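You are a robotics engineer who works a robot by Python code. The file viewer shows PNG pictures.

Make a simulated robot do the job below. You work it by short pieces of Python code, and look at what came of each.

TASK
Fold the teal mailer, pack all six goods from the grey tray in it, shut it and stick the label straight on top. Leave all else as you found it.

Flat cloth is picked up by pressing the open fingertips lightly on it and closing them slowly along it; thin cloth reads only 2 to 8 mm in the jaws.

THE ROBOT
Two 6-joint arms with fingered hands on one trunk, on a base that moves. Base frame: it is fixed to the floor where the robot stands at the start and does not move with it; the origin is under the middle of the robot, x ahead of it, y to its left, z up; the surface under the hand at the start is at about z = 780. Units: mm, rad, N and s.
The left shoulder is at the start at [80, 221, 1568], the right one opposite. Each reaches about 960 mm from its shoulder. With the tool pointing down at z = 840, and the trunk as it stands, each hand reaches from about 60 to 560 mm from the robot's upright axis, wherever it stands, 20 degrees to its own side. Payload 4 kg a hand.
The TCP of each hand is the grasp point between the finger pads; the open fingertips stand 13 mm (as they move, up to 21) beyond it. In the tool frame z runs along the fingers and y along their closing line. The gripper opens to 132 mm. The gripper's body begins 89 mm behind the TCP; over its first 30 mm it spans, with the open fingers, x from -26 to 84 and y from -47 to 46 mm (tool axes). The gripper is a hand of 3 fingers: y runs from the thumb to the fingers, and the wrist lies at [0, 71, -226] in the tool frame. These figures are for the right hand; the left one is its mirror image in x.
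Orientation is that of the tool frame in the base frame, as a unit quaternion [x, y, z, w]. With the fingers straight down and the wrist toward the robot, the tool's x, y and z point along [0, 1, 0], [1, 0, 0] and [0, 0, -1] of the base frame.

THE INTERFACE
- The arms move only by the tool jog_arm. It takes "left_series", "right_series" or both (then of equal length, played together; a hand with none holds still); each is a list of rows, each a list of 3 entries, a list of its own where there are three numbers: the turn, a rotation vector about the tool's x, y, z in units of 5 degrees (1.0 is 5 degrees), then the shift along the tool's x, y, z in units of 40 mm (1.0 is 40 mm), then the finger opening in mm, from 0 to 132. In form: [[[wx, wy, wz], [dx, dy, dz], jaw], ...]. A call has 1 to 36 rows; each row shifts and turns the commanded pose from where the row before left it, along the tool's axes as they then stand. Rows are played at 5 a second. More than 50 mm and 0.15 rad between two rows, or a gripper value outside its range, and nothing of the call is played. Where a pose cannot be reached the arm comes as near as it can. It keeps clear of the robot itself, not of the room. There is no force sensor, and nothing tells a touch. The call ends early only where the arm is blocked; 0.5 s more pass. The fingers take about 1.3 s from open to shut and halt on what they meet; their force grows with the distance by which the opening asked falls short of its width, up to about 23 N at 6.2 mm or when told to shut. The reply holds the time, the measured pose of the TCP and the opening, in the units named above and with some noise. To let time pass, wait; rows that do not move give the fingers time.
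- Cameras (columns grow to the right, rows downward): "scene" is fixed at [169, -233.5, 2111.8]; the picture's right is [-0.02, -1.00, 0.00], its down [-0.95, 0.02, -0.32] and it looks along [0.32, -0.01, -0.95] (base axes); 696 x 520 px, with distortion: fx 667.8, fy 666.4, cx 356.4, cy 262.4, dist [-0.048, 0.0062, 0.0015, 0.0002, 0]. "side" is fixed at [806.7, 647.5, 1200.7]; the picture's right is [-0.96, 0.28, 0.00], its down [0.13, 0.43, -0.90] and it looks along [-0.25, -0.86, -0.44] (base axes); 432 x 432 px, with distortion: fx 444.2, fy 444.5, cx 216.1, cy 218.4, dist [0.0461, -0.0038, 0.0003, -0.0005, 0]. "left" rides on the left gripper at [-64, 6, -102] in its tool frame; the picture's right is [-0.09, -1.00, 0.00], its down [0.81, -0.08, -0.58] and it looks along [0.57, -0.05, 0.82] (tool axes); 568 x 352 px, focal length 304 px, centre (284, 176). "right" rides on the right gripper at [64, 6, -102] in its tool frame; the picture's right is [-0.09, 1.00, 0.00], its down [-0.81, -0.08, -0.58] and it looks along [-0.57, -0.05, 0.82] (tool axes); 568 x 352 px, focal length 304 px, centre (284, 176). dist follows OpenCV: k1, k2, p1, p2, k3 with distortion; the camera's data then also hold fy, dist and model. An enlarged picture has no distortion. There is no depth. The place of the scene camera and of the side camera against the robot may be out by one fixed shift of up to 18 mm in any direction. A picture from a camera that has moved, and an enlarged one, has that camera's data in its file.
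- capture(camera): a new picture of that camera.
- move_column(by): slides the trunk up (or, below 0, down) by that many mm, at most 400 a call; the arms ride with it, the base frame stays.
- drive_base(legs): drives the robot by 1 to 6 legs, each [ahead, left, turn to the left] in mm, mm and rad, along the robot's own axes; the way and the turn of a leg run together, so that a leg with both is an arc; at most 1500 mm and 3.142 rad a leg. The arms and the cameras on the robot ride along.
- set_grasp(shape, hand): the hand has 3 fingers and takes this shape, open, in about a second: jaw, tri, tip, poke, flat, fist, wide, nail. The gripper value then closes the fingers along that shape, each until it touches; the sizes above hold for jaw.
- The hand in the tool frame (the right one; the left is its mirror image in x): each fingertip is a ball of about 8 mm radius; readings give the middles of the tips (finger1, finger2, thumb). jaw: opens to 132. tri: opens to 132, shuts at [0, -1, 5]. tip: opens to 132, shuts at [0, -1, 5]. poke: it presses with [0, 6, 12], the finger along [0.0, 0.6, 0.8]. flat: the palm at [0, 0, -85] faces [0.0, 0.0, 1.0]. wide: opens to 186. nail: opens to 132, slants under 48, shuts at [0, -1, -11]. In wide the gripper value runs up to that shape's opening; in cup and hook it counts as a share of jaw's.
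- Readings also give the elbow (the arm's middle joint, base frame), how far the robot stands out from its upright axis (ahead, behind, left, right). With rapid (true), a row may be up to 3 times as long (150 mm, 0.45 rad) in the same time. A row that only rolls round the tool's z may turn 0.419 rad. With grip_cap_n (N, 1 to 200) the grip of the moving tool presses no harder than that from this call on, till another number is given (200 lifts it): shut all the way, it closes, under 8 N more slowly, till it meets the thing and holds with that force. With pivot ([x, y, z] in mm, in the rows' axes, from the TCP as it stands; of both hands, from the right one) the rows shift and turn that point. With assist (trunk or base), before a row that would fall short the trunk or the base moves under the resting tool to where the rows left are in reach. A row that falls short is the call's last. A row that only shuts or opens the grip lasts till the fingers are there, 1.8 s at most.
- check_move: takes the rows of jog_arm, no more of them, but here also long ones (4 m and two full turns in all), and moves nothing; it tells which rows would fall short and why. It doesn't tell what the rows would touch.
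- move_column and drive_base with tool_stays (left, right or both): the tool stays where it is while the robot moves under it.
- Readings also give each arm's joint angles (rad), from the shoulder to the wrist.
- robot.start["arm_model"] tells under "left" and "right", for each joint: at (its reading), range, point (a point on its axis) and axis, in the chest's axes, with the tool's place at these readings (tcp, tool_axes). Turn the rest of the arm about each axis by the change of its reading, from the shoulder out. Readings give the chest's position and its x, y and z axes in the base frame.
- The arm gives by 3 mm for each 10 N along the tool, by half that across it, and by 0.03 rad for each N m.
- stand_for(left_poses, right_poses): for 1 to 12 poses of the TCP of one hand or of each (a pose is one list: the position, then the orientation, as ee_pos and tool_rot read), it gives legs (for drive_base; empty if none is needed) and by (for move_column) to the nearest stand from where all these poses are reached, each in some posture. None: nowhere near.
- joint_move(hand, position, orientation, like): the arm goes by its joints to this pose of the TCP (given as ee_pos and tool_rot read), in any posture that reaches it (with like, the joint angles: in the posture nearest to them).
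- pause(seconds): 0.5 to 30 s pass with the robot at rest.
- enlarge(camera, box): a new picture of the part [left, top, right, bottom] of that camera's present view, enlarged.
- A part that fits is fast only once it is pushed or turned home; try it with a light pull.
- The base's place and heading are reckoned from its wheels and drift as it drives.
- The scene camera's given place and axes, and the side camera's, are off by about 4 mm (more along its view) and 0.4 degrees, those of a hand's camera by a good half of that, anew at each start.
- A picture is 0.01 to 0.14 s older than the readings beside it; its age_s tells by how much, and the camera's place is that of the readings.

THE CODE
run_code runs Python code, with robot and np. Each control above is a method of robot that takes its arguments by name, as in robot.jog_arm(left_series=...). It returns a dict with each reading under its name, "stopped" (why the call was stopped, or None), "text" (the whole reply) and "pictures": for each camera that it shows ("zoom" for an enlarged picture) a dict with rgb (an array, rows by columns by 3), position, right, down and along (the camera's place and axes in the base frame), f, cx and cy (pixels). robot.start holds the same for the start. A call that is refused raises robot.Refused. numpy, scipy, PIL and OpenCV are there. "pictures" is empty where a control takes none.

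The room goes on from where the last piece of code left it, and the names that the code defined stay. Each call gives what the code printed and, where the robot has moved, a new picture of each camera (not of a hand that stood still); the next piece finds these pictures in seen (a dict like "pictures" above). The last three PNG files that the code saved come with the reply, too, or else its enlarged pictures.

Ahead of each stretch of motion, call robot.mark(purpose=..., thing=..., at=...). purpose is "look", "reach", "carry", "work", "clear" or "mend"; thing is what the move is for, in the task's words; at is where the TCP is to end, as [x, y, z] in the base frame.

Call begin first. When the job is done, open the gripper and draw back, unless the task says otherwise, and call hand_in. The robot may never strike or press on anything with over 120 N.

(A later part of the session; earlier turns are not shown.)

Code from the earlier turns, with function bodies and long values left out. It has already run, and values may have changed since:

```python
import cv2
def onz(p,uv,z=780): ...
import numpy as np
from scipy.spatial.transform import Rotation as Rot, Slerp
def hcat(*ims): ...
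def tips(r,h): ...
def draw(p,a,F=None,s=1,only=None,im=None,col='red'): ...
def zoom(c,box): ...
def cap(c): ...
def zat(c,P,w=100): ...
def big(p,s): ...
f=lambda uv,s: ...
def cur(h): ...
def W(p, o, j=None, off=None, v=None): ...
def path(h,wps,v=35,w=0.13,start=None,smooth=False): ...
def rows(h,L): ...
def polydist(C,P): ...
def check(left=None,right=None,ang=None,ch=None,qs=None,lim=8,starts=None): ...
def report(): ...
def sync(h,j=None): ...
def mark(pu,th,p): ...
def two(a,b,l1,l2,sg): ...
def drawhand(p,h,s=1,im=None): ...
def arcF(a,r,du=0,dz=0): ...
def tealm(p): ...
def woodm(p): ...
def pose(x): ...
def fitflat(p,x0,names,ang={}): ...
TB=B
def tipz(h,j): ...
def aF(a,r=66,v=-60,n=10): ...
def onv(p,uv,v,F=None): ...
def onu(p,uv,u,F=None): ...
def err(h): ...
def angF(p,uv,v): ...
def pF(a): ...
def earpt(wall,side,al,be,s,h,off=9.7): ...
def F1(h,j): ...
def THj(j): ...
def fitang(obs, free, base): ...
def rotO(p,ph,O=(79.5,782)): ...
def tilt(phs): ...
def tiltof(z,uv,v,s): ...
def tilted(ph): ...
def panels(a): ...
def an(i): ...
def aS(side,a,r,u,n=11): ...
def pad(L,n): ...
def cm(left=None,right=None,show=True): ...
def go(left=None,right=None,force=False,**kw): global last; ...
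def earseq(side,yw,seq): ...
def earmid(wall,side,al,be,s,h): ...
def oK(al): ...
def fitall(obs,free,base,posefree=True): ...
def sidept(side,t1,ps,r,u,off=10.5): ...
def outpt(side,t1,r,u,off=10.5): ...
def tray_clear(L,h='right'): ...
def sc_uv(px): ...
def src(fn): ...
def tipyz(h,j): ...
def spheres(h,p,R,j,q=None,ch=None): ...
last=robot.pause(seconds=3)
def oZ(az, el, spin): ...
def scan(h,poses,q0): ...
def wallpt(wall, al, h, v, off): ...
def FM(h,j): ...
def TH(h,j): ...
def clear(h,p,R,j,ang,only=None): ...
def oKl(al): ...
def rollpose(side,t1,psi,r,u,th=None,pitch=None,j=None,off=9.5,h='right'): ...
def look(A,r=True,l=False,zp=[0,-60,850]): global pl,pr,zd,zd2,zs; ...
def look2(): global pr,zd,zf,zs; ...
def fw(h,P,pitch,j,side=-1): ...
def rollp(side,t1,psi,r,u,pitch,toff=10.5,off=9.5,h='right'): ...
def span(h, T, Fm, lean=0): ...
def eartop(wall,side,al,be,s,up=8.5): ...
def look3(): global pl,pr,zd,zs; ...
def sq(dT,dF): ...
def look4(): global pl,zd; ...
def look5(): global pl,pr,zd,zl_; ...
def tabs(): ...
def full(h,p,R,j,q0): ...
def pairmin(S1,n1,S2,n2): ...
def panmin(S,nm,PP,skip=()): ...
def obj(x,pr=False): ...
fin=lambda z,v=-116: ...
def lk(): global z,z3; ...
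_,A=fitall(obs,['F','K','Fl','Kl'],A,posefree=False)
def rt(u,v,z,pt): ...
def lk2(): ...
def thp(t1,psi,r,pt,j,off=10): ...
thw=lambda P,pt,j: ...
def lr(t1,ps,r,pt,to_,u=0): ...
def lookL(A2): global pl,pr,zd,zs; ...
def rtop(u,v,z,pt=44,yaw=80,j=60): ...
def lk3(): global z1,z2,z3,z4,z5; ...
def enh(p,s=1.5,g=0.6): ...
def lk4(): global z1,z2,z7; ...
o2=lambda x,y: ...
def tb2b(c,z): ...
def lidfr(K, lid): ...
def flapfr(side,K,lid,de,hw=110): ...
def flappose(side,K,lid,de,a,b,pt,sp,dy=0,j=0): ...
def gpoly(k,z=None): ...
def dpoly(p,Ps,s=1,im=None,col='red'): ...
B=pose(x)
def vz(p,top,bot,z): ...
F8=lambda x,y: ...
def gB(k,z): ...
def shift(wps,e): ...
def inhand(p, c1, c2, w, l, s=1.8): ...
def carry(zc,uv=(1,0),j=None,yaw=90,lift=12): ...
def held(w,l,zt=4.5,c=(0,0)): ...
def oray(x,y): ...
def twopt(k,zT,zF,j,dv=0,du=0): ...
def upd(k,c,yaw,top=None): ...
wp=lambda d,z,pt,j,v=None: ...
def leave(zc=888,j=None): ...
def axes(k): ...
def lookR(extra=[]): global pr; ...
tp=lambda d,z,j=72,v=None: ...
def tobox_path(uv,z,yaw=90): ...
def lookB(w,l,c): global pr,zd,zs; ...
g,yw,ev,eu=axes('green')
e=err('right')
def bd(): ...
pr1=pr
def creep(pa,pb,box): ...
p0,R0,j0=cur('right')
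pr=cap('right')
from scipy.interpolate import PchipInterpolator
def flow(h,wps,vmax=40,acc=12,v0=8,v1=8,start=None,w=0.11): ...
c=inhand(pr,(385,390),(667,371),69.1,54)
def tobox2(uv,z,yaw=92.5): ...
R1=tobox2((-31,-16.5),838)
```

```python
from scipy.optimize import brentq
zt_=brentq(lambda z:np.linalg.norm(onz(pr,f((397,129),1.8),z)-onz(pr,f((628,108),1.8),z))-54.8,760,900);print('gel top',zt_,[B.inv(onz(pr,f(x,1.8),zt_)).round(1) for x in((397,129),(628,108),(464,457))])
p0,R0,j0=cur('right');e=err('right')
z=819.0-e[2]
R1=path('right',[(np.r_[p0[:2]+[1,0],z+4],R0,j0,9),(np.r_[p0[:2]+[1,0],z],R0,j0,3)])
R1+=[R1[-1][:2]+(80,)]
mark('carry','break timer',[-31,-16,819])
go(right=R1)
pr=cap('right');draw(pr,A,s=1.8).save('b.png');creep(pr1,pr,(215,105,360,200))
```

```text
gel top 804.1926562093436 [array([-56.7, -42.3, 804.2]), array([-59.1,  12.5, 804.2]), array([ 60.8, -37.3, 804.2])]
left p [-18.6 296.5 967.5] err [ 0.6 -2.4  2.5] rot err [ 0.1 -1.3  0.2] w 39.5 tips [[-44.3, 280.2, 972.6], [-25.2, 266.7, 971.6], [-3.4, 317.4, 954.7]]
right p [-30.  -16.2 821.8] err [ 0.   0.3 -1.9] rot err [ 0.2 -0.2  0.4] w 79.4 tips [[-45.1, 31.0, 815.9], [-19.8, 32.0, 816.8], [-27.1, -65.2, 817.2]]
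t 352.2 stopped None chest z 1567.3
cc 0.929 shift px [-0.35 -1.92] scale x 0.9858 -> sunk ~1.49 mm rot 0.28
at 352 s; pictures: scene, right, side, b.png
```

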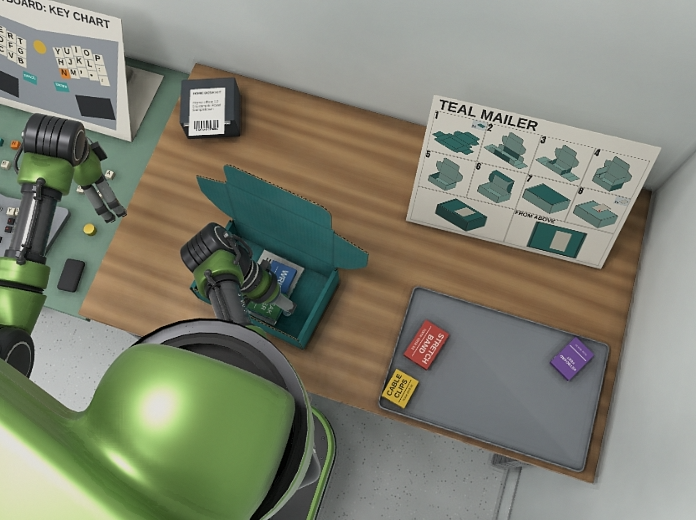

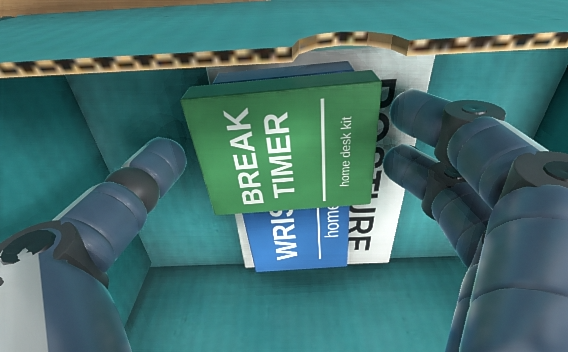

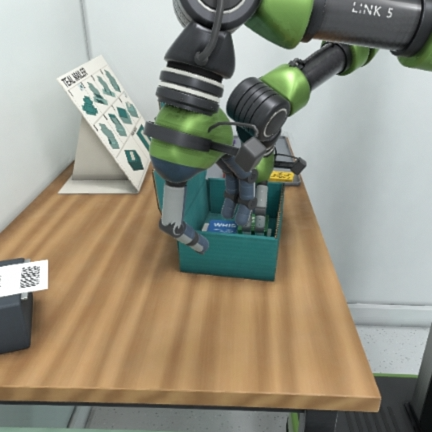

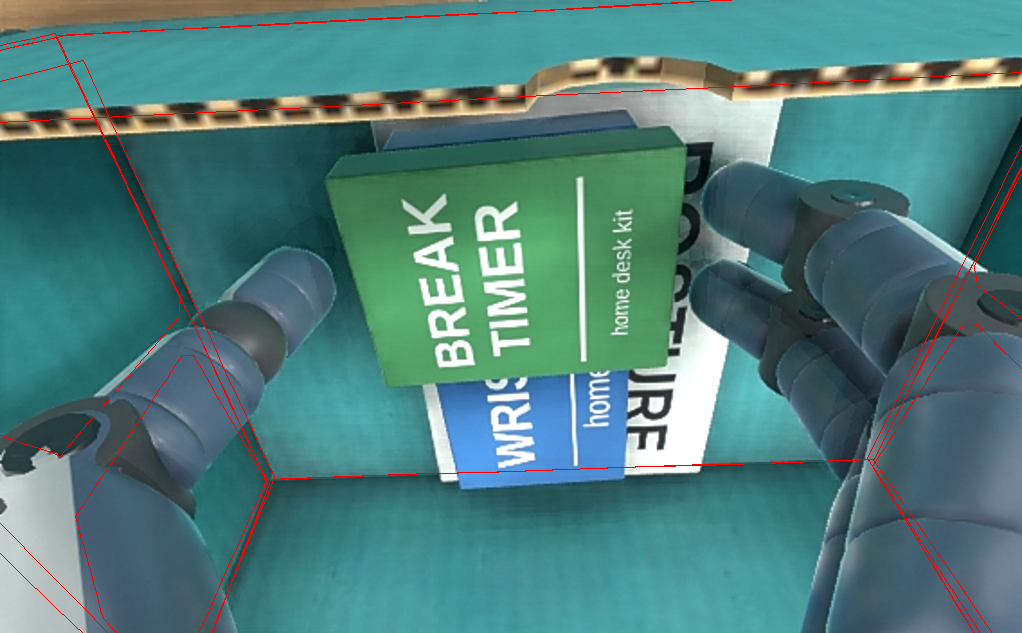

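```python
done={'white','blue','green'}
g,yw,ev,eu=axes('yellow')
Fy=g+ev*(24.8+9.5)+eu*2
fp_=lambda d,z,j=66,v=None:W(Fy-d*ev+[0,0,z],(yw,0,0),j,FM('right',j),v)
p0,R0,j0=cur('right')
R1=flow('right',[(np.r_[p0[:2],866],R0,80),W([-28,-50,890],(90,0,0),76),W([-40,-200,888],(87,0,0),66),fp_(-6,850),fp_(0,822)],vmax=46,v0=14,v1=12)
q=check(right=R1,ang=A,lim=12)
mark('reach','cable clips',g+[0,0,799])
go(right=R1);print(TB.inv(tips(last,'right')).round(1))
rim=TB(np.array([[94,-320,795.7],[-159,-320,795.7],[-159,-722,795.7]]));
lookR([TB(np.array([[-20,-320,795.7],[-155,-320,795.7]])),TB(np.array([[-20,-317,795.7],[-155,-317,795.7]]))])
```

```text
rows 12 margins {'left': (np.float64(0.51), 'j7', 0), 'right': (np.float64(0.06), 'j6', 2)} max dq {'left': np.float64(0.04), 'right': np.float64(0.2)}
   hands ((153.3), 'fore', 'wrist', 1)
Traceback (most recent call last):
  File "code212", line 9, in <module>
    go(right=R1);print(TB.inv(tips(last,'right')).round(1))
    ~~^^^^^^^^^^
Refused: row 8 steps farther than a row can; nothing moved
at 352 s; pictures: scene, side
```

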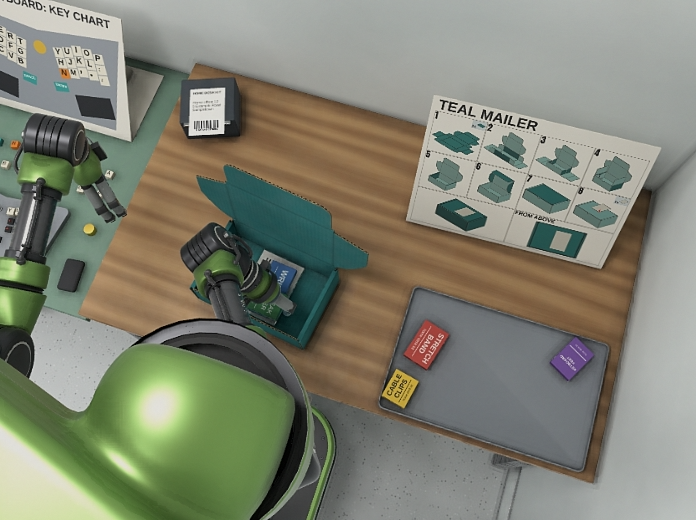

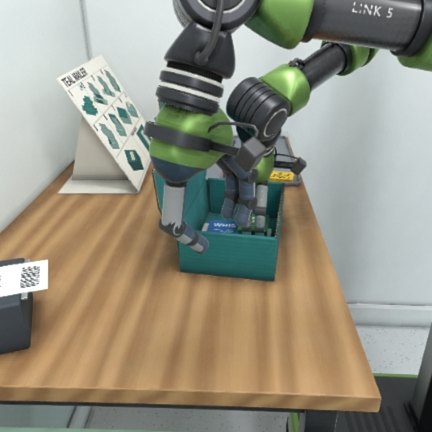

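```python
R1=flow('right',[(np.r_[p0[:2],866],R0,80),W([-28,-50,888],(90,0,0),76),W([-40,-200,888],(87,0,0),66),fp_(-6,850),fp_(0,822)],vmax=40,v0=14,v1=12)
print(max(np.linalg.norm(a[0]-b[0]) for a,b in zip(R1,R1[1:])))
go(right=R1);print(TB.inv(tips(last,'right')).round(1))
lookR([TB(np.array([[-20,-320,795.7],[-155,-320,795.7]])),TB(np.array([[-20,-317,795.7],[-155,-317,795.7]]))])
```

```text
44.47884923350756
left p [-18.5 296.  967.6] err [ 0.6 -2.9  2.6] rot err [ 0.1 -1.3  0.2] w 39.5 tips [[-44.2, 279.6, 972.7], [-25.2, 266.2, 971.7], [-3.4, 316.9, 954.8]]
right p [ -61.7 -339.1  823.4] err [ 2.1 -0.2 -3.6] rot err [ 0.2 -0.2  0.4] w 65.6 tips [[-69.4, -296.8, 818.6], [-46.6, -299.3, 818.6], [-65.7, -379.8, 818.6]]
t 355.4 stopped None chest z 1568.6
[[-113.6 -316.   818.6]
 [ -91.3 -321.8  818.6]
 [-122.2 -398.6  818.6]]
at 355 s; pictures: scene, right, side, b.png
```

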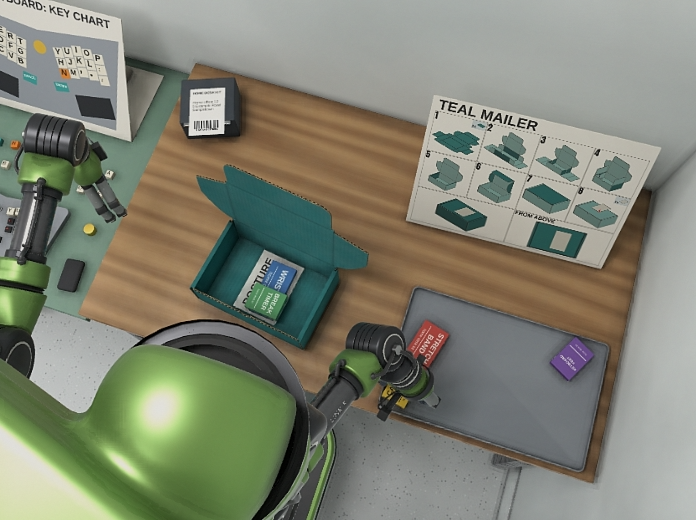

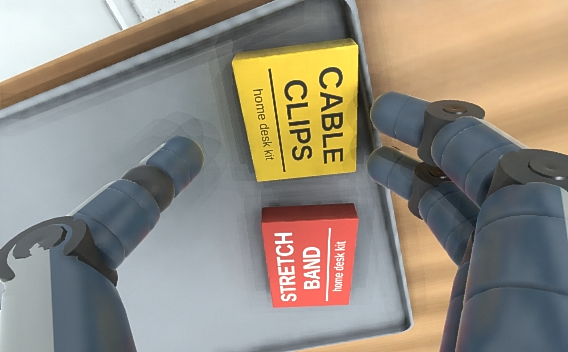

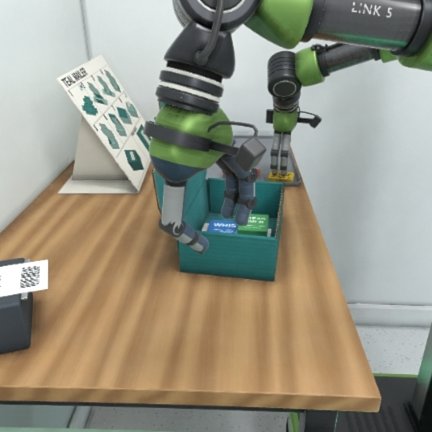

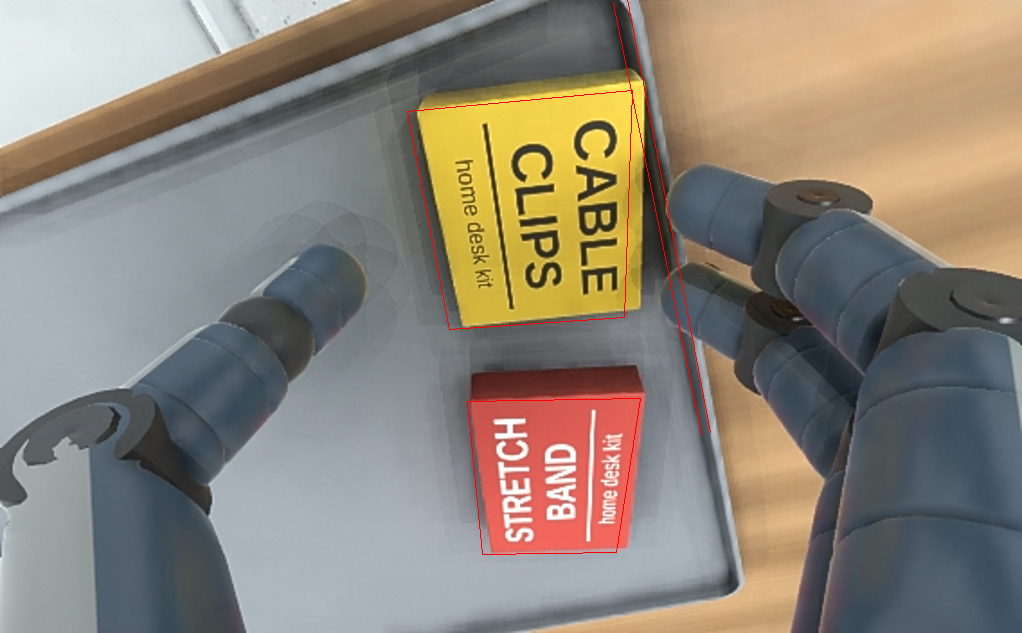

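```python
Y=np.array([TB.inv(onz(pr,f(x,1.8),799)) for x in((418,111),(643,85),(640,308),(461,326))]);print(Y.round(1),Y.mean(0))
zs_=zat('side',B.inv(TB([-125,-325,790])),60);z1=zoom('right',[300,0,420,75])
im=big(zs_,2)
for z,col in((790,'red'),(794,'yellow'),(780,'cyan')): dpoly(zs_,[TB(np.array([[-20,-317,z],[-155,-317,z]]))],2,im,col)
hcat(im,big(z1,1.5)).save('a.png')
```

```text
[[-149.2 -366.   799. ]
 [-138.3 -317.7  799. ]
 [ -80.7 -329.8  799. ]
 [ -91.3 -379.2  799. ]] [-114.88975623 -348.16460149  799.        ]
at 355 s; pictures: a.png
```

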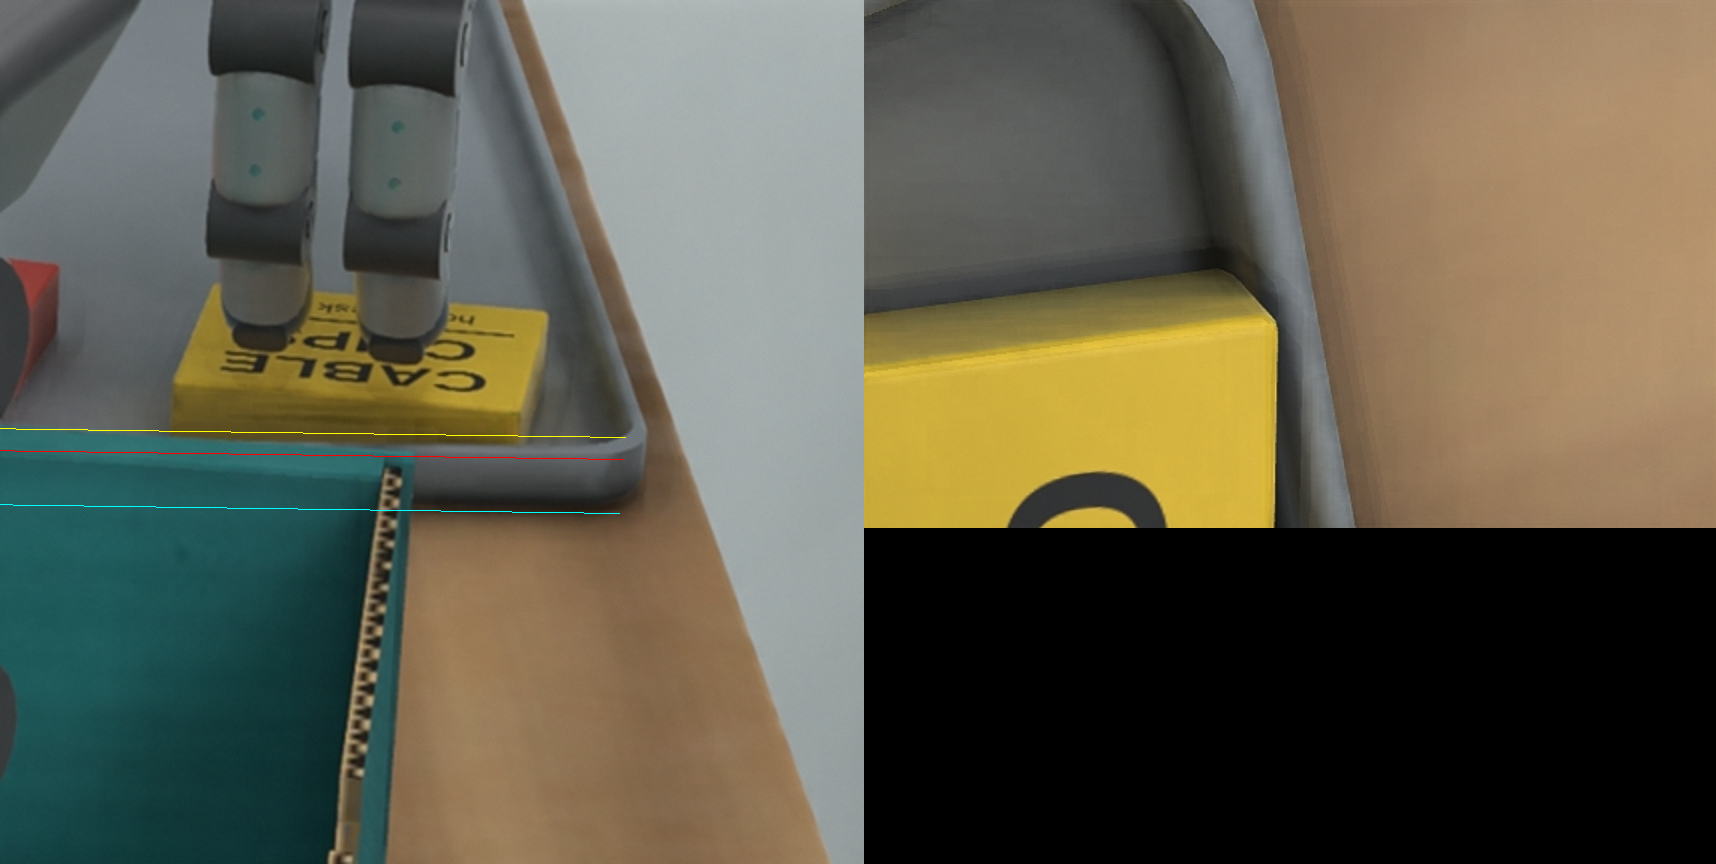

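```python
upd('yellow',Y.mean(0)[:2],77.7)
g,yw,ev,eu=axes('yellow');Fy=g+ev*(24.8+9.5)
e=err('right');e[2]=-3.3
R1=path('right',shift([fp_(0,808,66,10),fp_(2,803,66,5),fp_(10,802.3,66,5),fp_(16,798.5,65,5),fp_(19.5,794,62,4)],e))
R1+=[R1[-1][:2]+(25,)]
mark('reach','cable clips',R1[-1][0])
go(right=R1,grip_cap_n=14)
bd();lookR();pr1=pr
```

```text
left p [-18.4 296.  967.7] err [ 0.7 -2.9  2.7] rot err [ 0.1 -1.3  0.2] w 39.5 tips [[-44.1, 279.7, 972.8], [-25.1, 266.2, 971.8], [-3.3, 316.9, 954.9]]
right p [ -68.4 -353.4  798.3] err [ 1.2 -0.6 -4. ] rot err [ 0.2 -0.1  0.3] w 46.2 tips [[-78.5, -321.3, 793.3], [-54.1, -322.5, 793.5], [-70.1, -383.2, 795.3]]
t 359.0 stopped None chest z 1568.6
balls 61.4 tool [[12.0, 31.4, 5.1], [-12.4, 31.6, 4.9], [-0.1, -29.9, 2.9]]
at 359 s; pictures: scene, right, side, b.png
```

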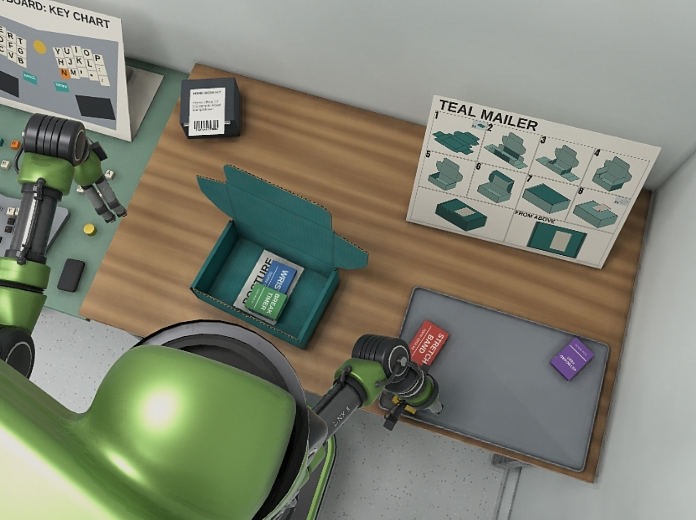

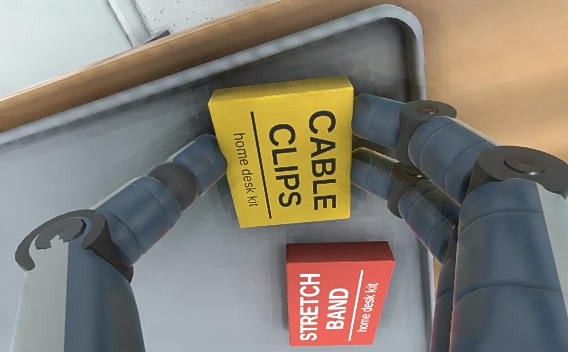

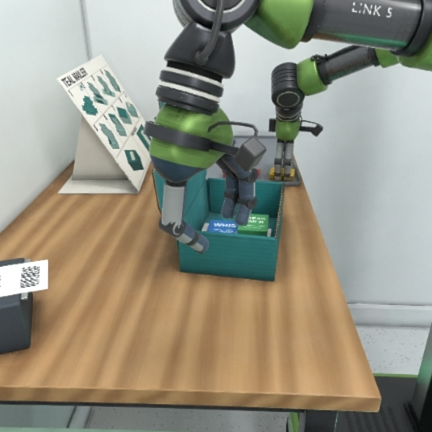

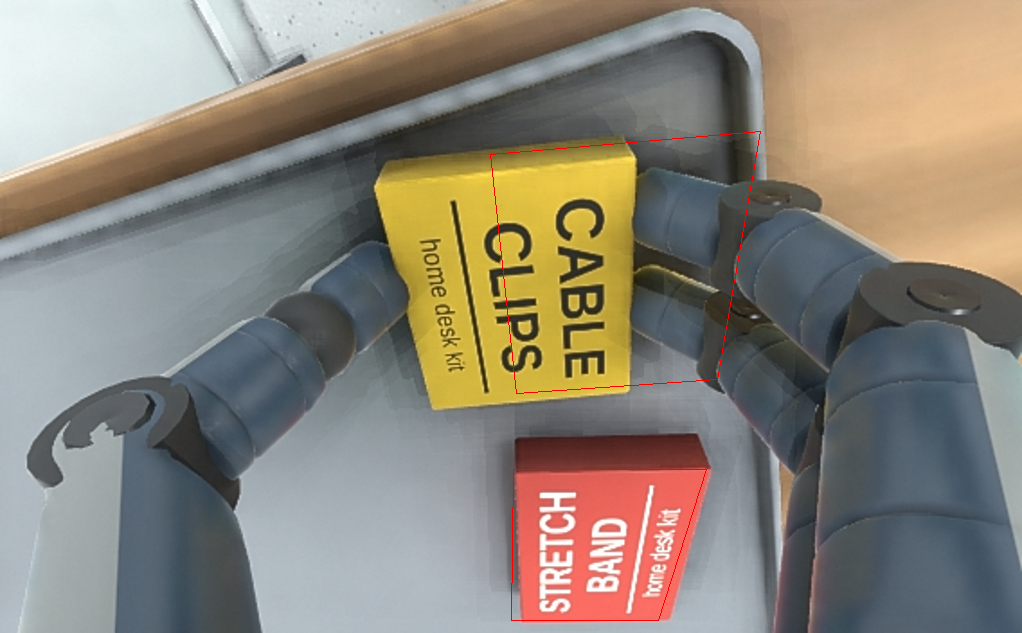

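```python
c=inhand(pr,(432,409),(630,392),49.5,59.5)
p0,R0,j0=cur('right')
def tobox3(uv,z,yaw=92.5):
    p0,R0,j0=cur('right')
    return flow('right',[(p0+[0,0,30],R0,j0),(np.r_[p0[:2]+[4,22],868],R0,j0),W([min(uv[0],p0[0])*.4,-205,888],(yaw,0,0)),W([uv[0]*.7,-100,890],(yaw,0,0)),W([uv[0],uv[1]-10,max(874,z+15)],(yaw,0,0)),W([uv[0],uv[1],z],(yaw,0,0))],vmax=40,v0=7)
R1=tobox3((31,-13),842)
q=check(right=R1,ang=A,lim=16)
mark('carry','cable clips',[31,-12,820])
go(right=R1);bd()
lookB(49.5,59.5,c);creep(pr1,pr,(230,105,340,215))
```

```text
top z 800.6 centre(tool) [-2.7  2.2 -2.2] turn -1.2
rows 14 margins {'left': (np.float64(0.51), 'j7', 0), 'right': (np.float64(0.16), 'j6', 10)} max dq {'left': np.float64(0.04), 'right': np.float64(0.17)}
   hands ((157.4), 'f2m', 'wrist', 13); right/thtip/Ri (15.5, 9); right/blk/lid (9.8, 13)
left p [-18.6 296.5 967.5] err [ 0.6 -2.4  2.5] rot err [ 0.1 -1.3  0.2] w 39.5 tips [[-44.3, 280.2, 972.6], [-25.2, 266.7, 971.6], [-3.4, 317.4, 954.7]]
right p [ 28.  -13.7 840.1] err [-3.  -0.7 -1.9] rot err [ 0.2 -0.2  0.1] w 45.7 tips [[14.6, 17.1, 835.0], [39.0, 18.4, 835.3], [29.5, -43.6, 837.1]]
t 362.3 stopped None chest z 1567.3
balls 61.4 tool [[12.0, 31.4, 5.1], [-12.4, 31.6, 4.9], [-0.1, -29.9, 2.9]]
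[[-0.2, 11.9, 842.3], [59.2, 14.7, 842.5], [61.5, -34.8, 842.4], [2.1, -37.5, 842.2]]
cc 0.916 shift px [-0.23  0.18] scale x 0.9962 -> sunk ~0.40 mm rot -0.13
at 362 s; pictures: scene, right, side, a.png, b.png
```

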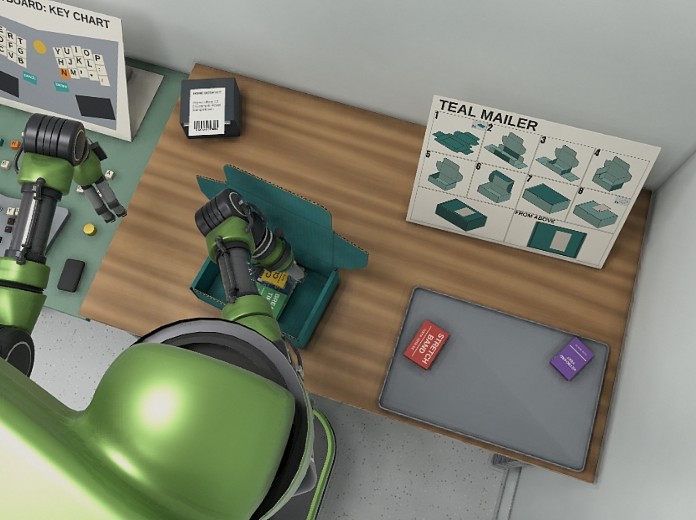

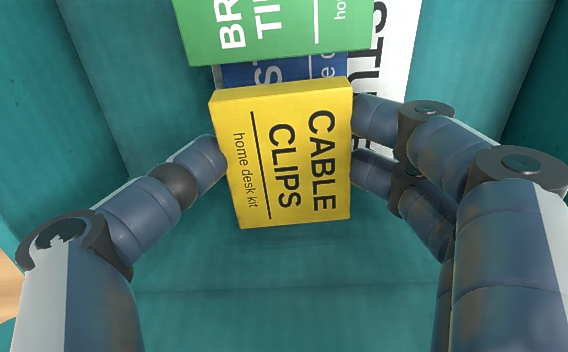

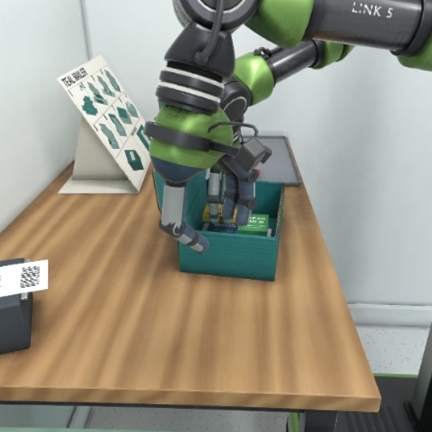

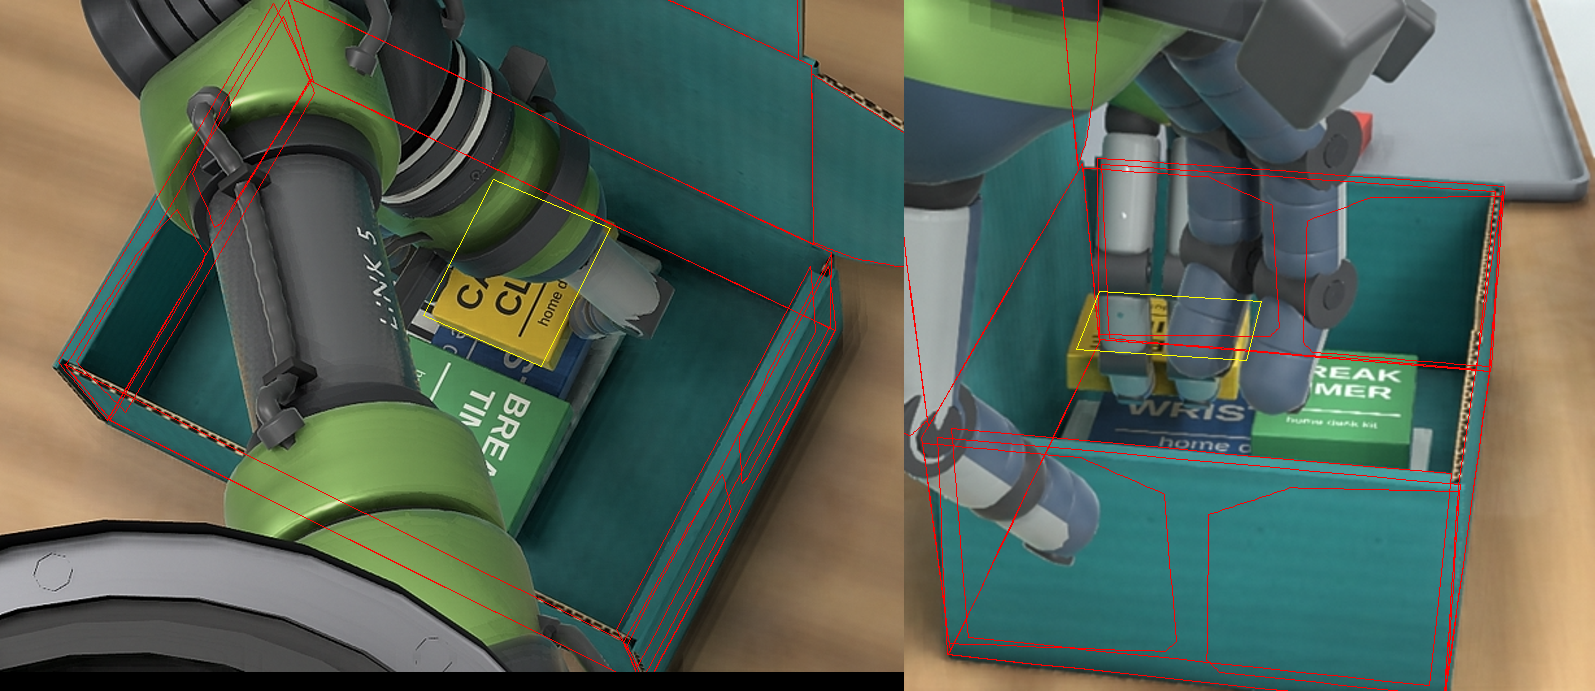

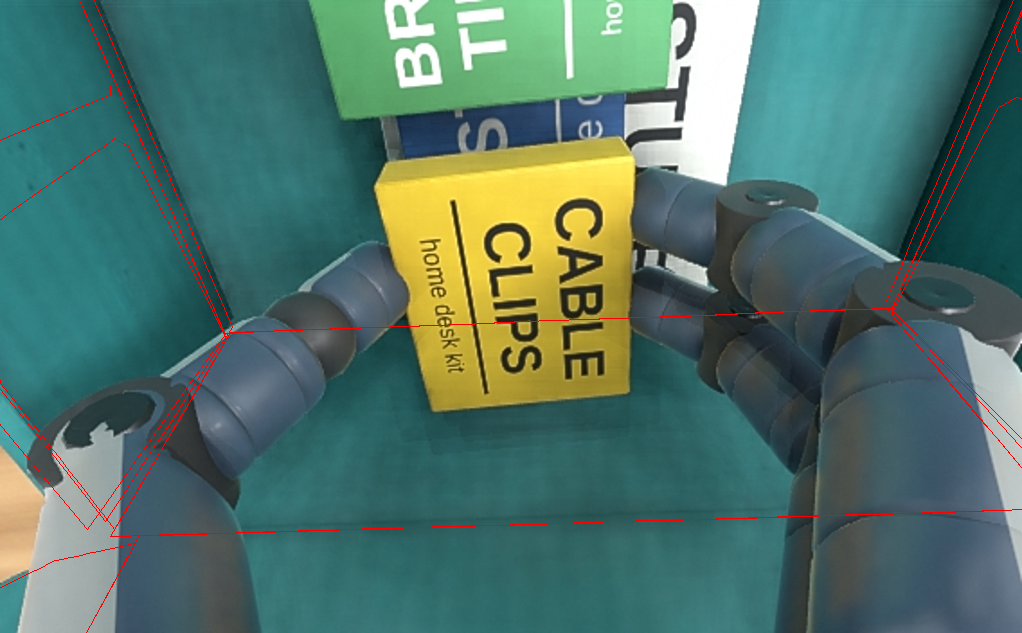

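```python
zt_=brentq(lambda z:np.linalg.norm(onz(pr,f((340,119),1.8),z)-onz(pr,f((670,88),1.8),z))-69.1,760,900);print('green top',zt_,[B.inv(onz(pr,f(x,1.8),zt_)).round(1) for x in((340,119),(670,88))])
p0,R0,j0=cur('right');e=err('right');e[2]=-2.6
z=819.4-e[2]
R1=path('right',[(np.r_[p0[:2]+[.5,0],z+4],R0,j0,10),(np.r_[p0[:2]+[.5,0],z],R0,j0,3)])
R1+=[R1[-1][:2]+(62,)]
go(right=R1)
pr=cap('right');draw(pr,A,s=1.8).save('b.png');creep(pr1,pr,(230,105,340,215))
```

```text
green top 821.5524625356381 [array([ -4.3, -47.9, 821.6]), array([ -7.4,  21.1, 821.6])]
left p [-18.6 296.5 967.5] err [ 0.6 -2.4  2.5] rot err [ 0.1 -1.3  0.2] w 39.5 tips [[-44.3, 280.2, 972.6], [-25.2, 266.7, 971.6], [-3.4, 317.4, 954.7]]
right p [ 29.5 -12.2 819.8] err [-2.   0.8 -2.2] rot err [ 0.2 -0.2  0.1] w 61.7 tips [[15.7, 25.5, 814.4], [40.4, 27.1, 814.8], [31.4, -52.0, 815.8]]
t 364.2 stopped None chest z 1567.3
cc 0.899 shift px [-1.16 -0.62] scale x 0.9948 -> sunk ~0.54 mm rot 0.49
at 364 s; pictures: scene, right, side, b.png
```

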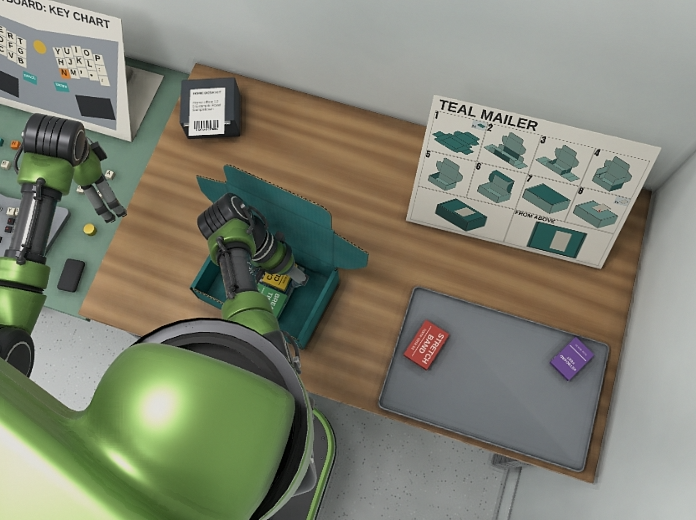

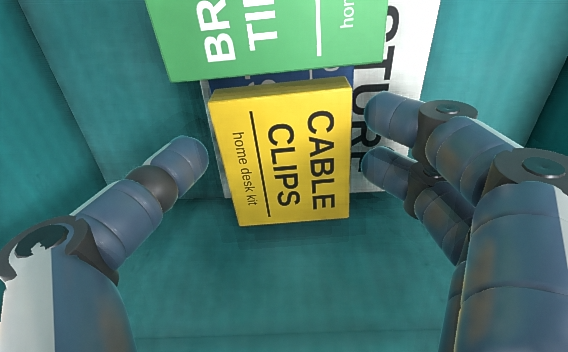

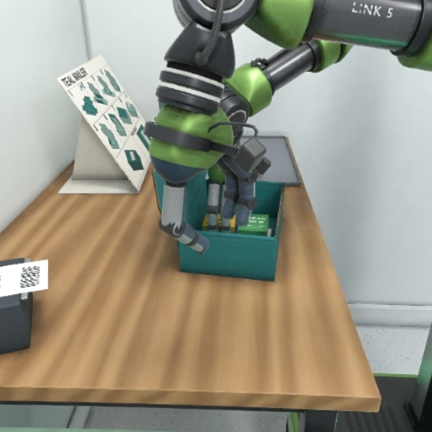

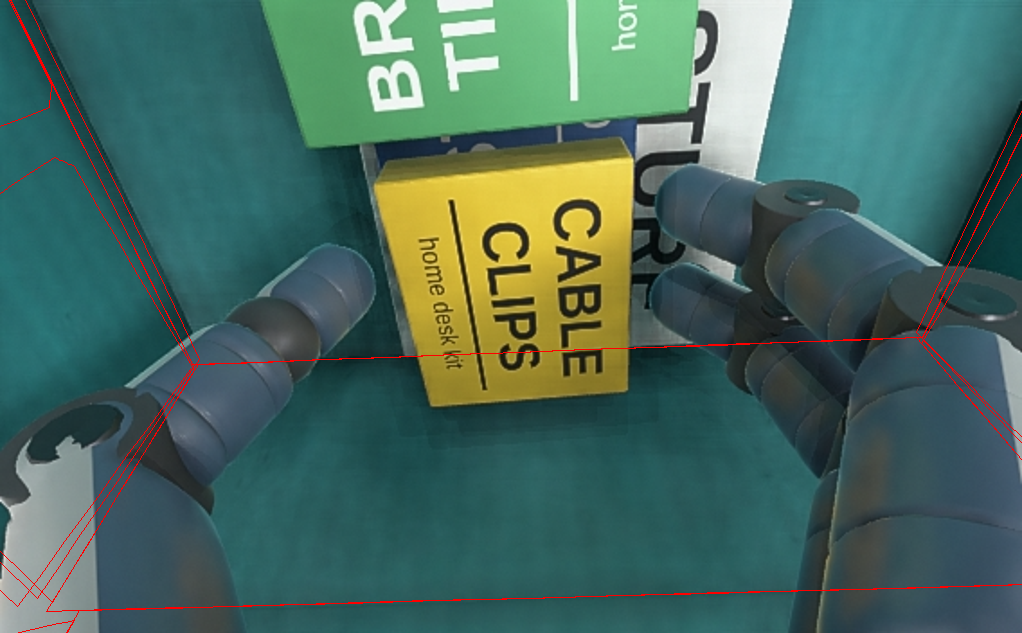

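```python
done={'white','blue','green','yellow'}
upd('red',[-15.5,-374],72.5)
g,yw,ev,eu=axes('red')
p0,R0,j0=cur('right')
R1=flow('right',[(np.r_[p0[:2]+[-3,0],866],R0,64),W([16,-50,889],(90,0,0),66),W([12,-200,888],(86,0,0),68),W(g+[-3,14,856],(yw,0,0),68),W(g+[0,0,824],(yw,0,0),68)],vmax=40,v0=14,v1=12)
q=check(right=R1,ang=A,lim=12)
mark('reach','stretch band',g+[0,0,799])
go(right=R1);lookR()
```

```text
rows 13 margins {'left': (np.float64(0.51), 'j7', 0), 'right': (np.float64(0.12), 'j6', 3)} max dq {'left': np.float64(0.04), 'right': np.float64(0.17)}
   right/blk/lid (9.3, 0); hands ((156.6), 'f2m', 'wrist', 0)
left p [-19.2 297.4 967.9] err [-0.  -1.4  2.9] rot err [ 0.2 -1.3  0.2] w 39.5 tips [[-44.9, 281.1, 973.0], [-25.8, 267.7, 971.9], [-4.0, 318.4, 955.2]]
right p [  37.  -338.4  821.4] err [ 0.8  1.3 -2.6] rot err [0.3 0.1 0.3] w 67.5 tips [[30.7, -295.8, 816.7], [55.5, -298.2, 816.7], [30.4, -381.2, 817.7]]
t 367.3 stopped None chest z 1567.6
at 367 s; pictures: scene, right, side, b.png
```

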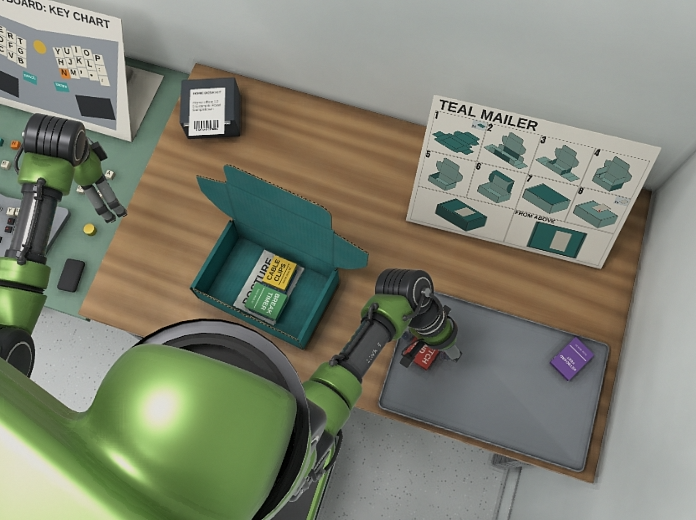

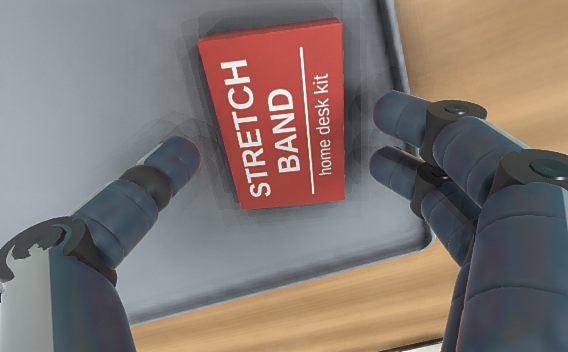

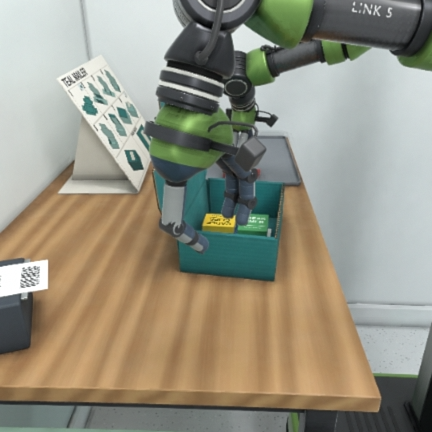

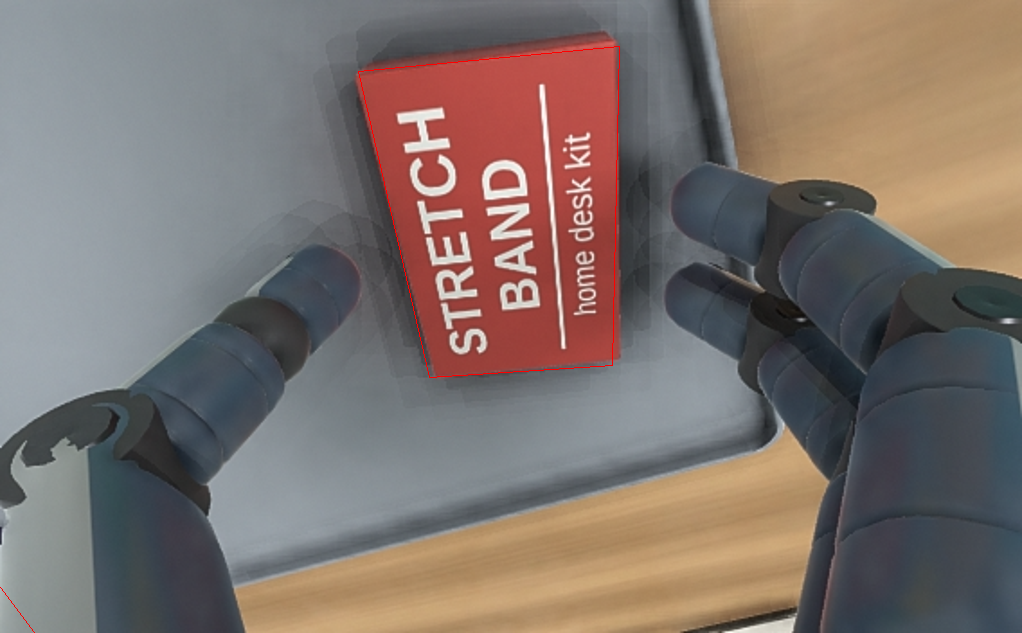

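```python
e=err('right');e[2]=-3.2
R1=path('right',[W(g+[0,0,806]-e,(yw+.7,0,0),66,v=9),W(g+[0,0,798.3]-e,(yw+.7,0,0),65,v=4)])
R1+=[R1[-1][:2]+(28,)]
go(right=R1,grip_cap_n=16)
bd();lookR();pr1=pr
```

```text
left p [-19.2 297.5 967.8] err [-0.  -1.3  2.8] rot err [ 0.2 -1.2  0.1] w 39.5 tips [[-44.9, 281.2, 972.9], [-25.9, 267.8, 971.8], [-4.0, 318.5, 955.1]]
right p [  36.5 -341.8  798. ] err [ 1.2 -0.8 -3.5] rot err [0.3 0.2 0.1] w 50.8 tips [[29.0, -307.6, 793.0], [52.9, -310.1, 793.1], [31.6, -375.9, 793.6]]
t 369.3 stopped None chest z 1567.6
balls 67.7 tool [[12.2, 32.7, 5.2], [-11.8, 33.7, 5.0], [0.0, -34.5, 4.2]]
at 369 s; pictures: scene, right, side, b.png
```

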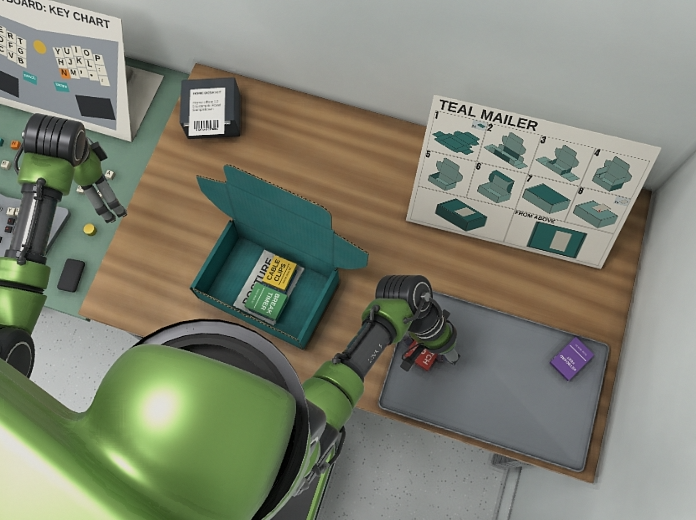

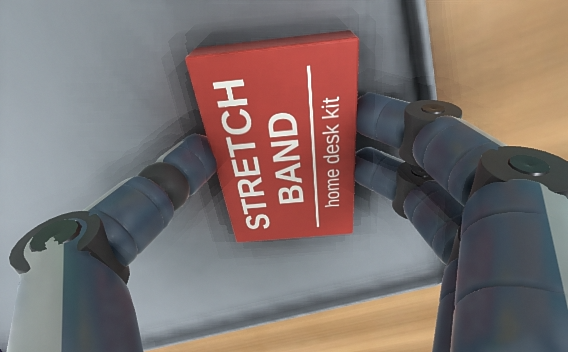

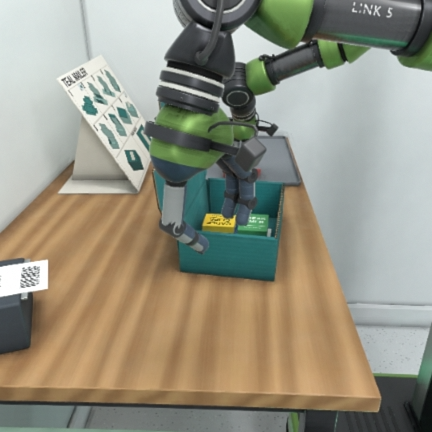

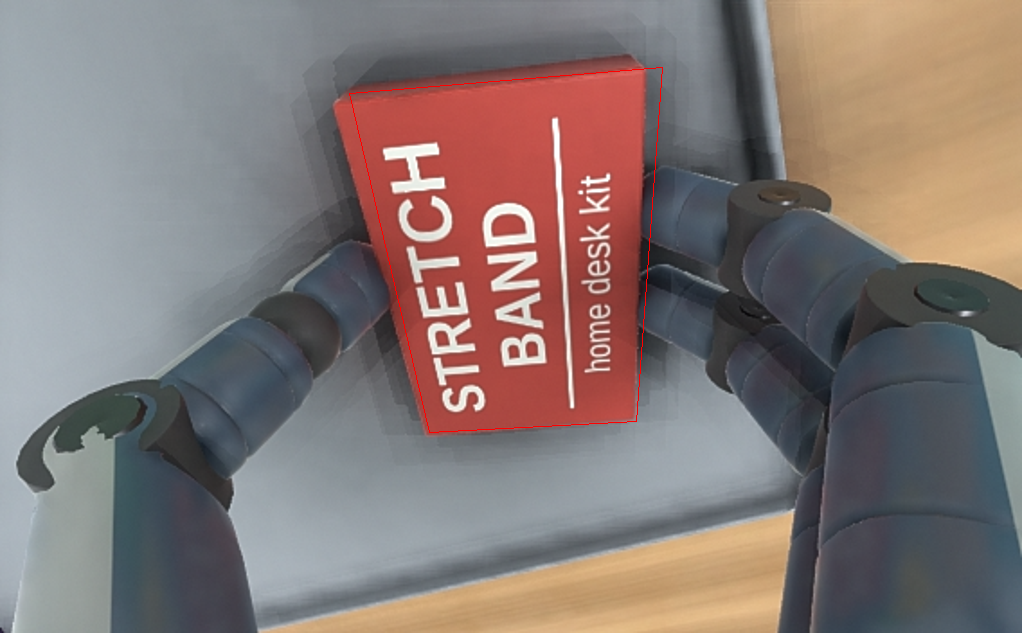

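```python
c=inhand(pr,(425,434),(636,420),54.3,85)
R1=tobox3((4,-13.5),848)
q=check(right=R1,ang=A,lim=14)
mark('carry','stretch band',[2,-13,833])
go(right=R1);bd()
lookB(54.3,85,c);creep(pr1,pr,(225,80,345,230))
```

```text
top z 801.1 centre(tool) [ 2.6  0.8 -3.2] turn -0.0
rows 14 margins {'left': (np.float64(0.51), 'j7', 0), 'right': (np.float64(0.12), 'j6', 10)} max dq {'left': np.float64(0.04), 'right': np.float64(0.14)}
   hands ((154.5), 'f2m', 'wrist', 13)
left p [-19.2 297.1 967.7] err [-0.  -1.8  2.7] rot err [ 0.2 -1.2  0.1] w 39.5 tips [[-44.9, 280.8, 972.8], [-25.9, 267.3, 971.7], [-4.0, 318.0, 955.0]]
right p [  2.4 -12.4 843.9] err [-1.6  1.1 -4.1] rot err [ 0.  -0.1  0.1] w 50.7 tips [[-11.2, 19.7, 838.7], [12.7, 21.9, 838.9], [4.4, -45.1, 841.1]]
t 372.6 stopped None chest z 1567.2
balls 66.0 tool [[12.2, 32.7, 5.2], [-11.8, 33.7, 5.0], [-0.4, -32.8, 2.8]]
[[-43.9, 13.5, 847.0], [41.0, 17.4, 847.2], [43.5, -36.8, 847.2], [-41.4, -40.8, 847.0]]
cc 0.975 shift px [2.53 1.08] scale x 1.0032 -> sunk ~-0.34 mm rot -0.35
at 373 s; pictures: scene, right, side, a.png, b.png
```

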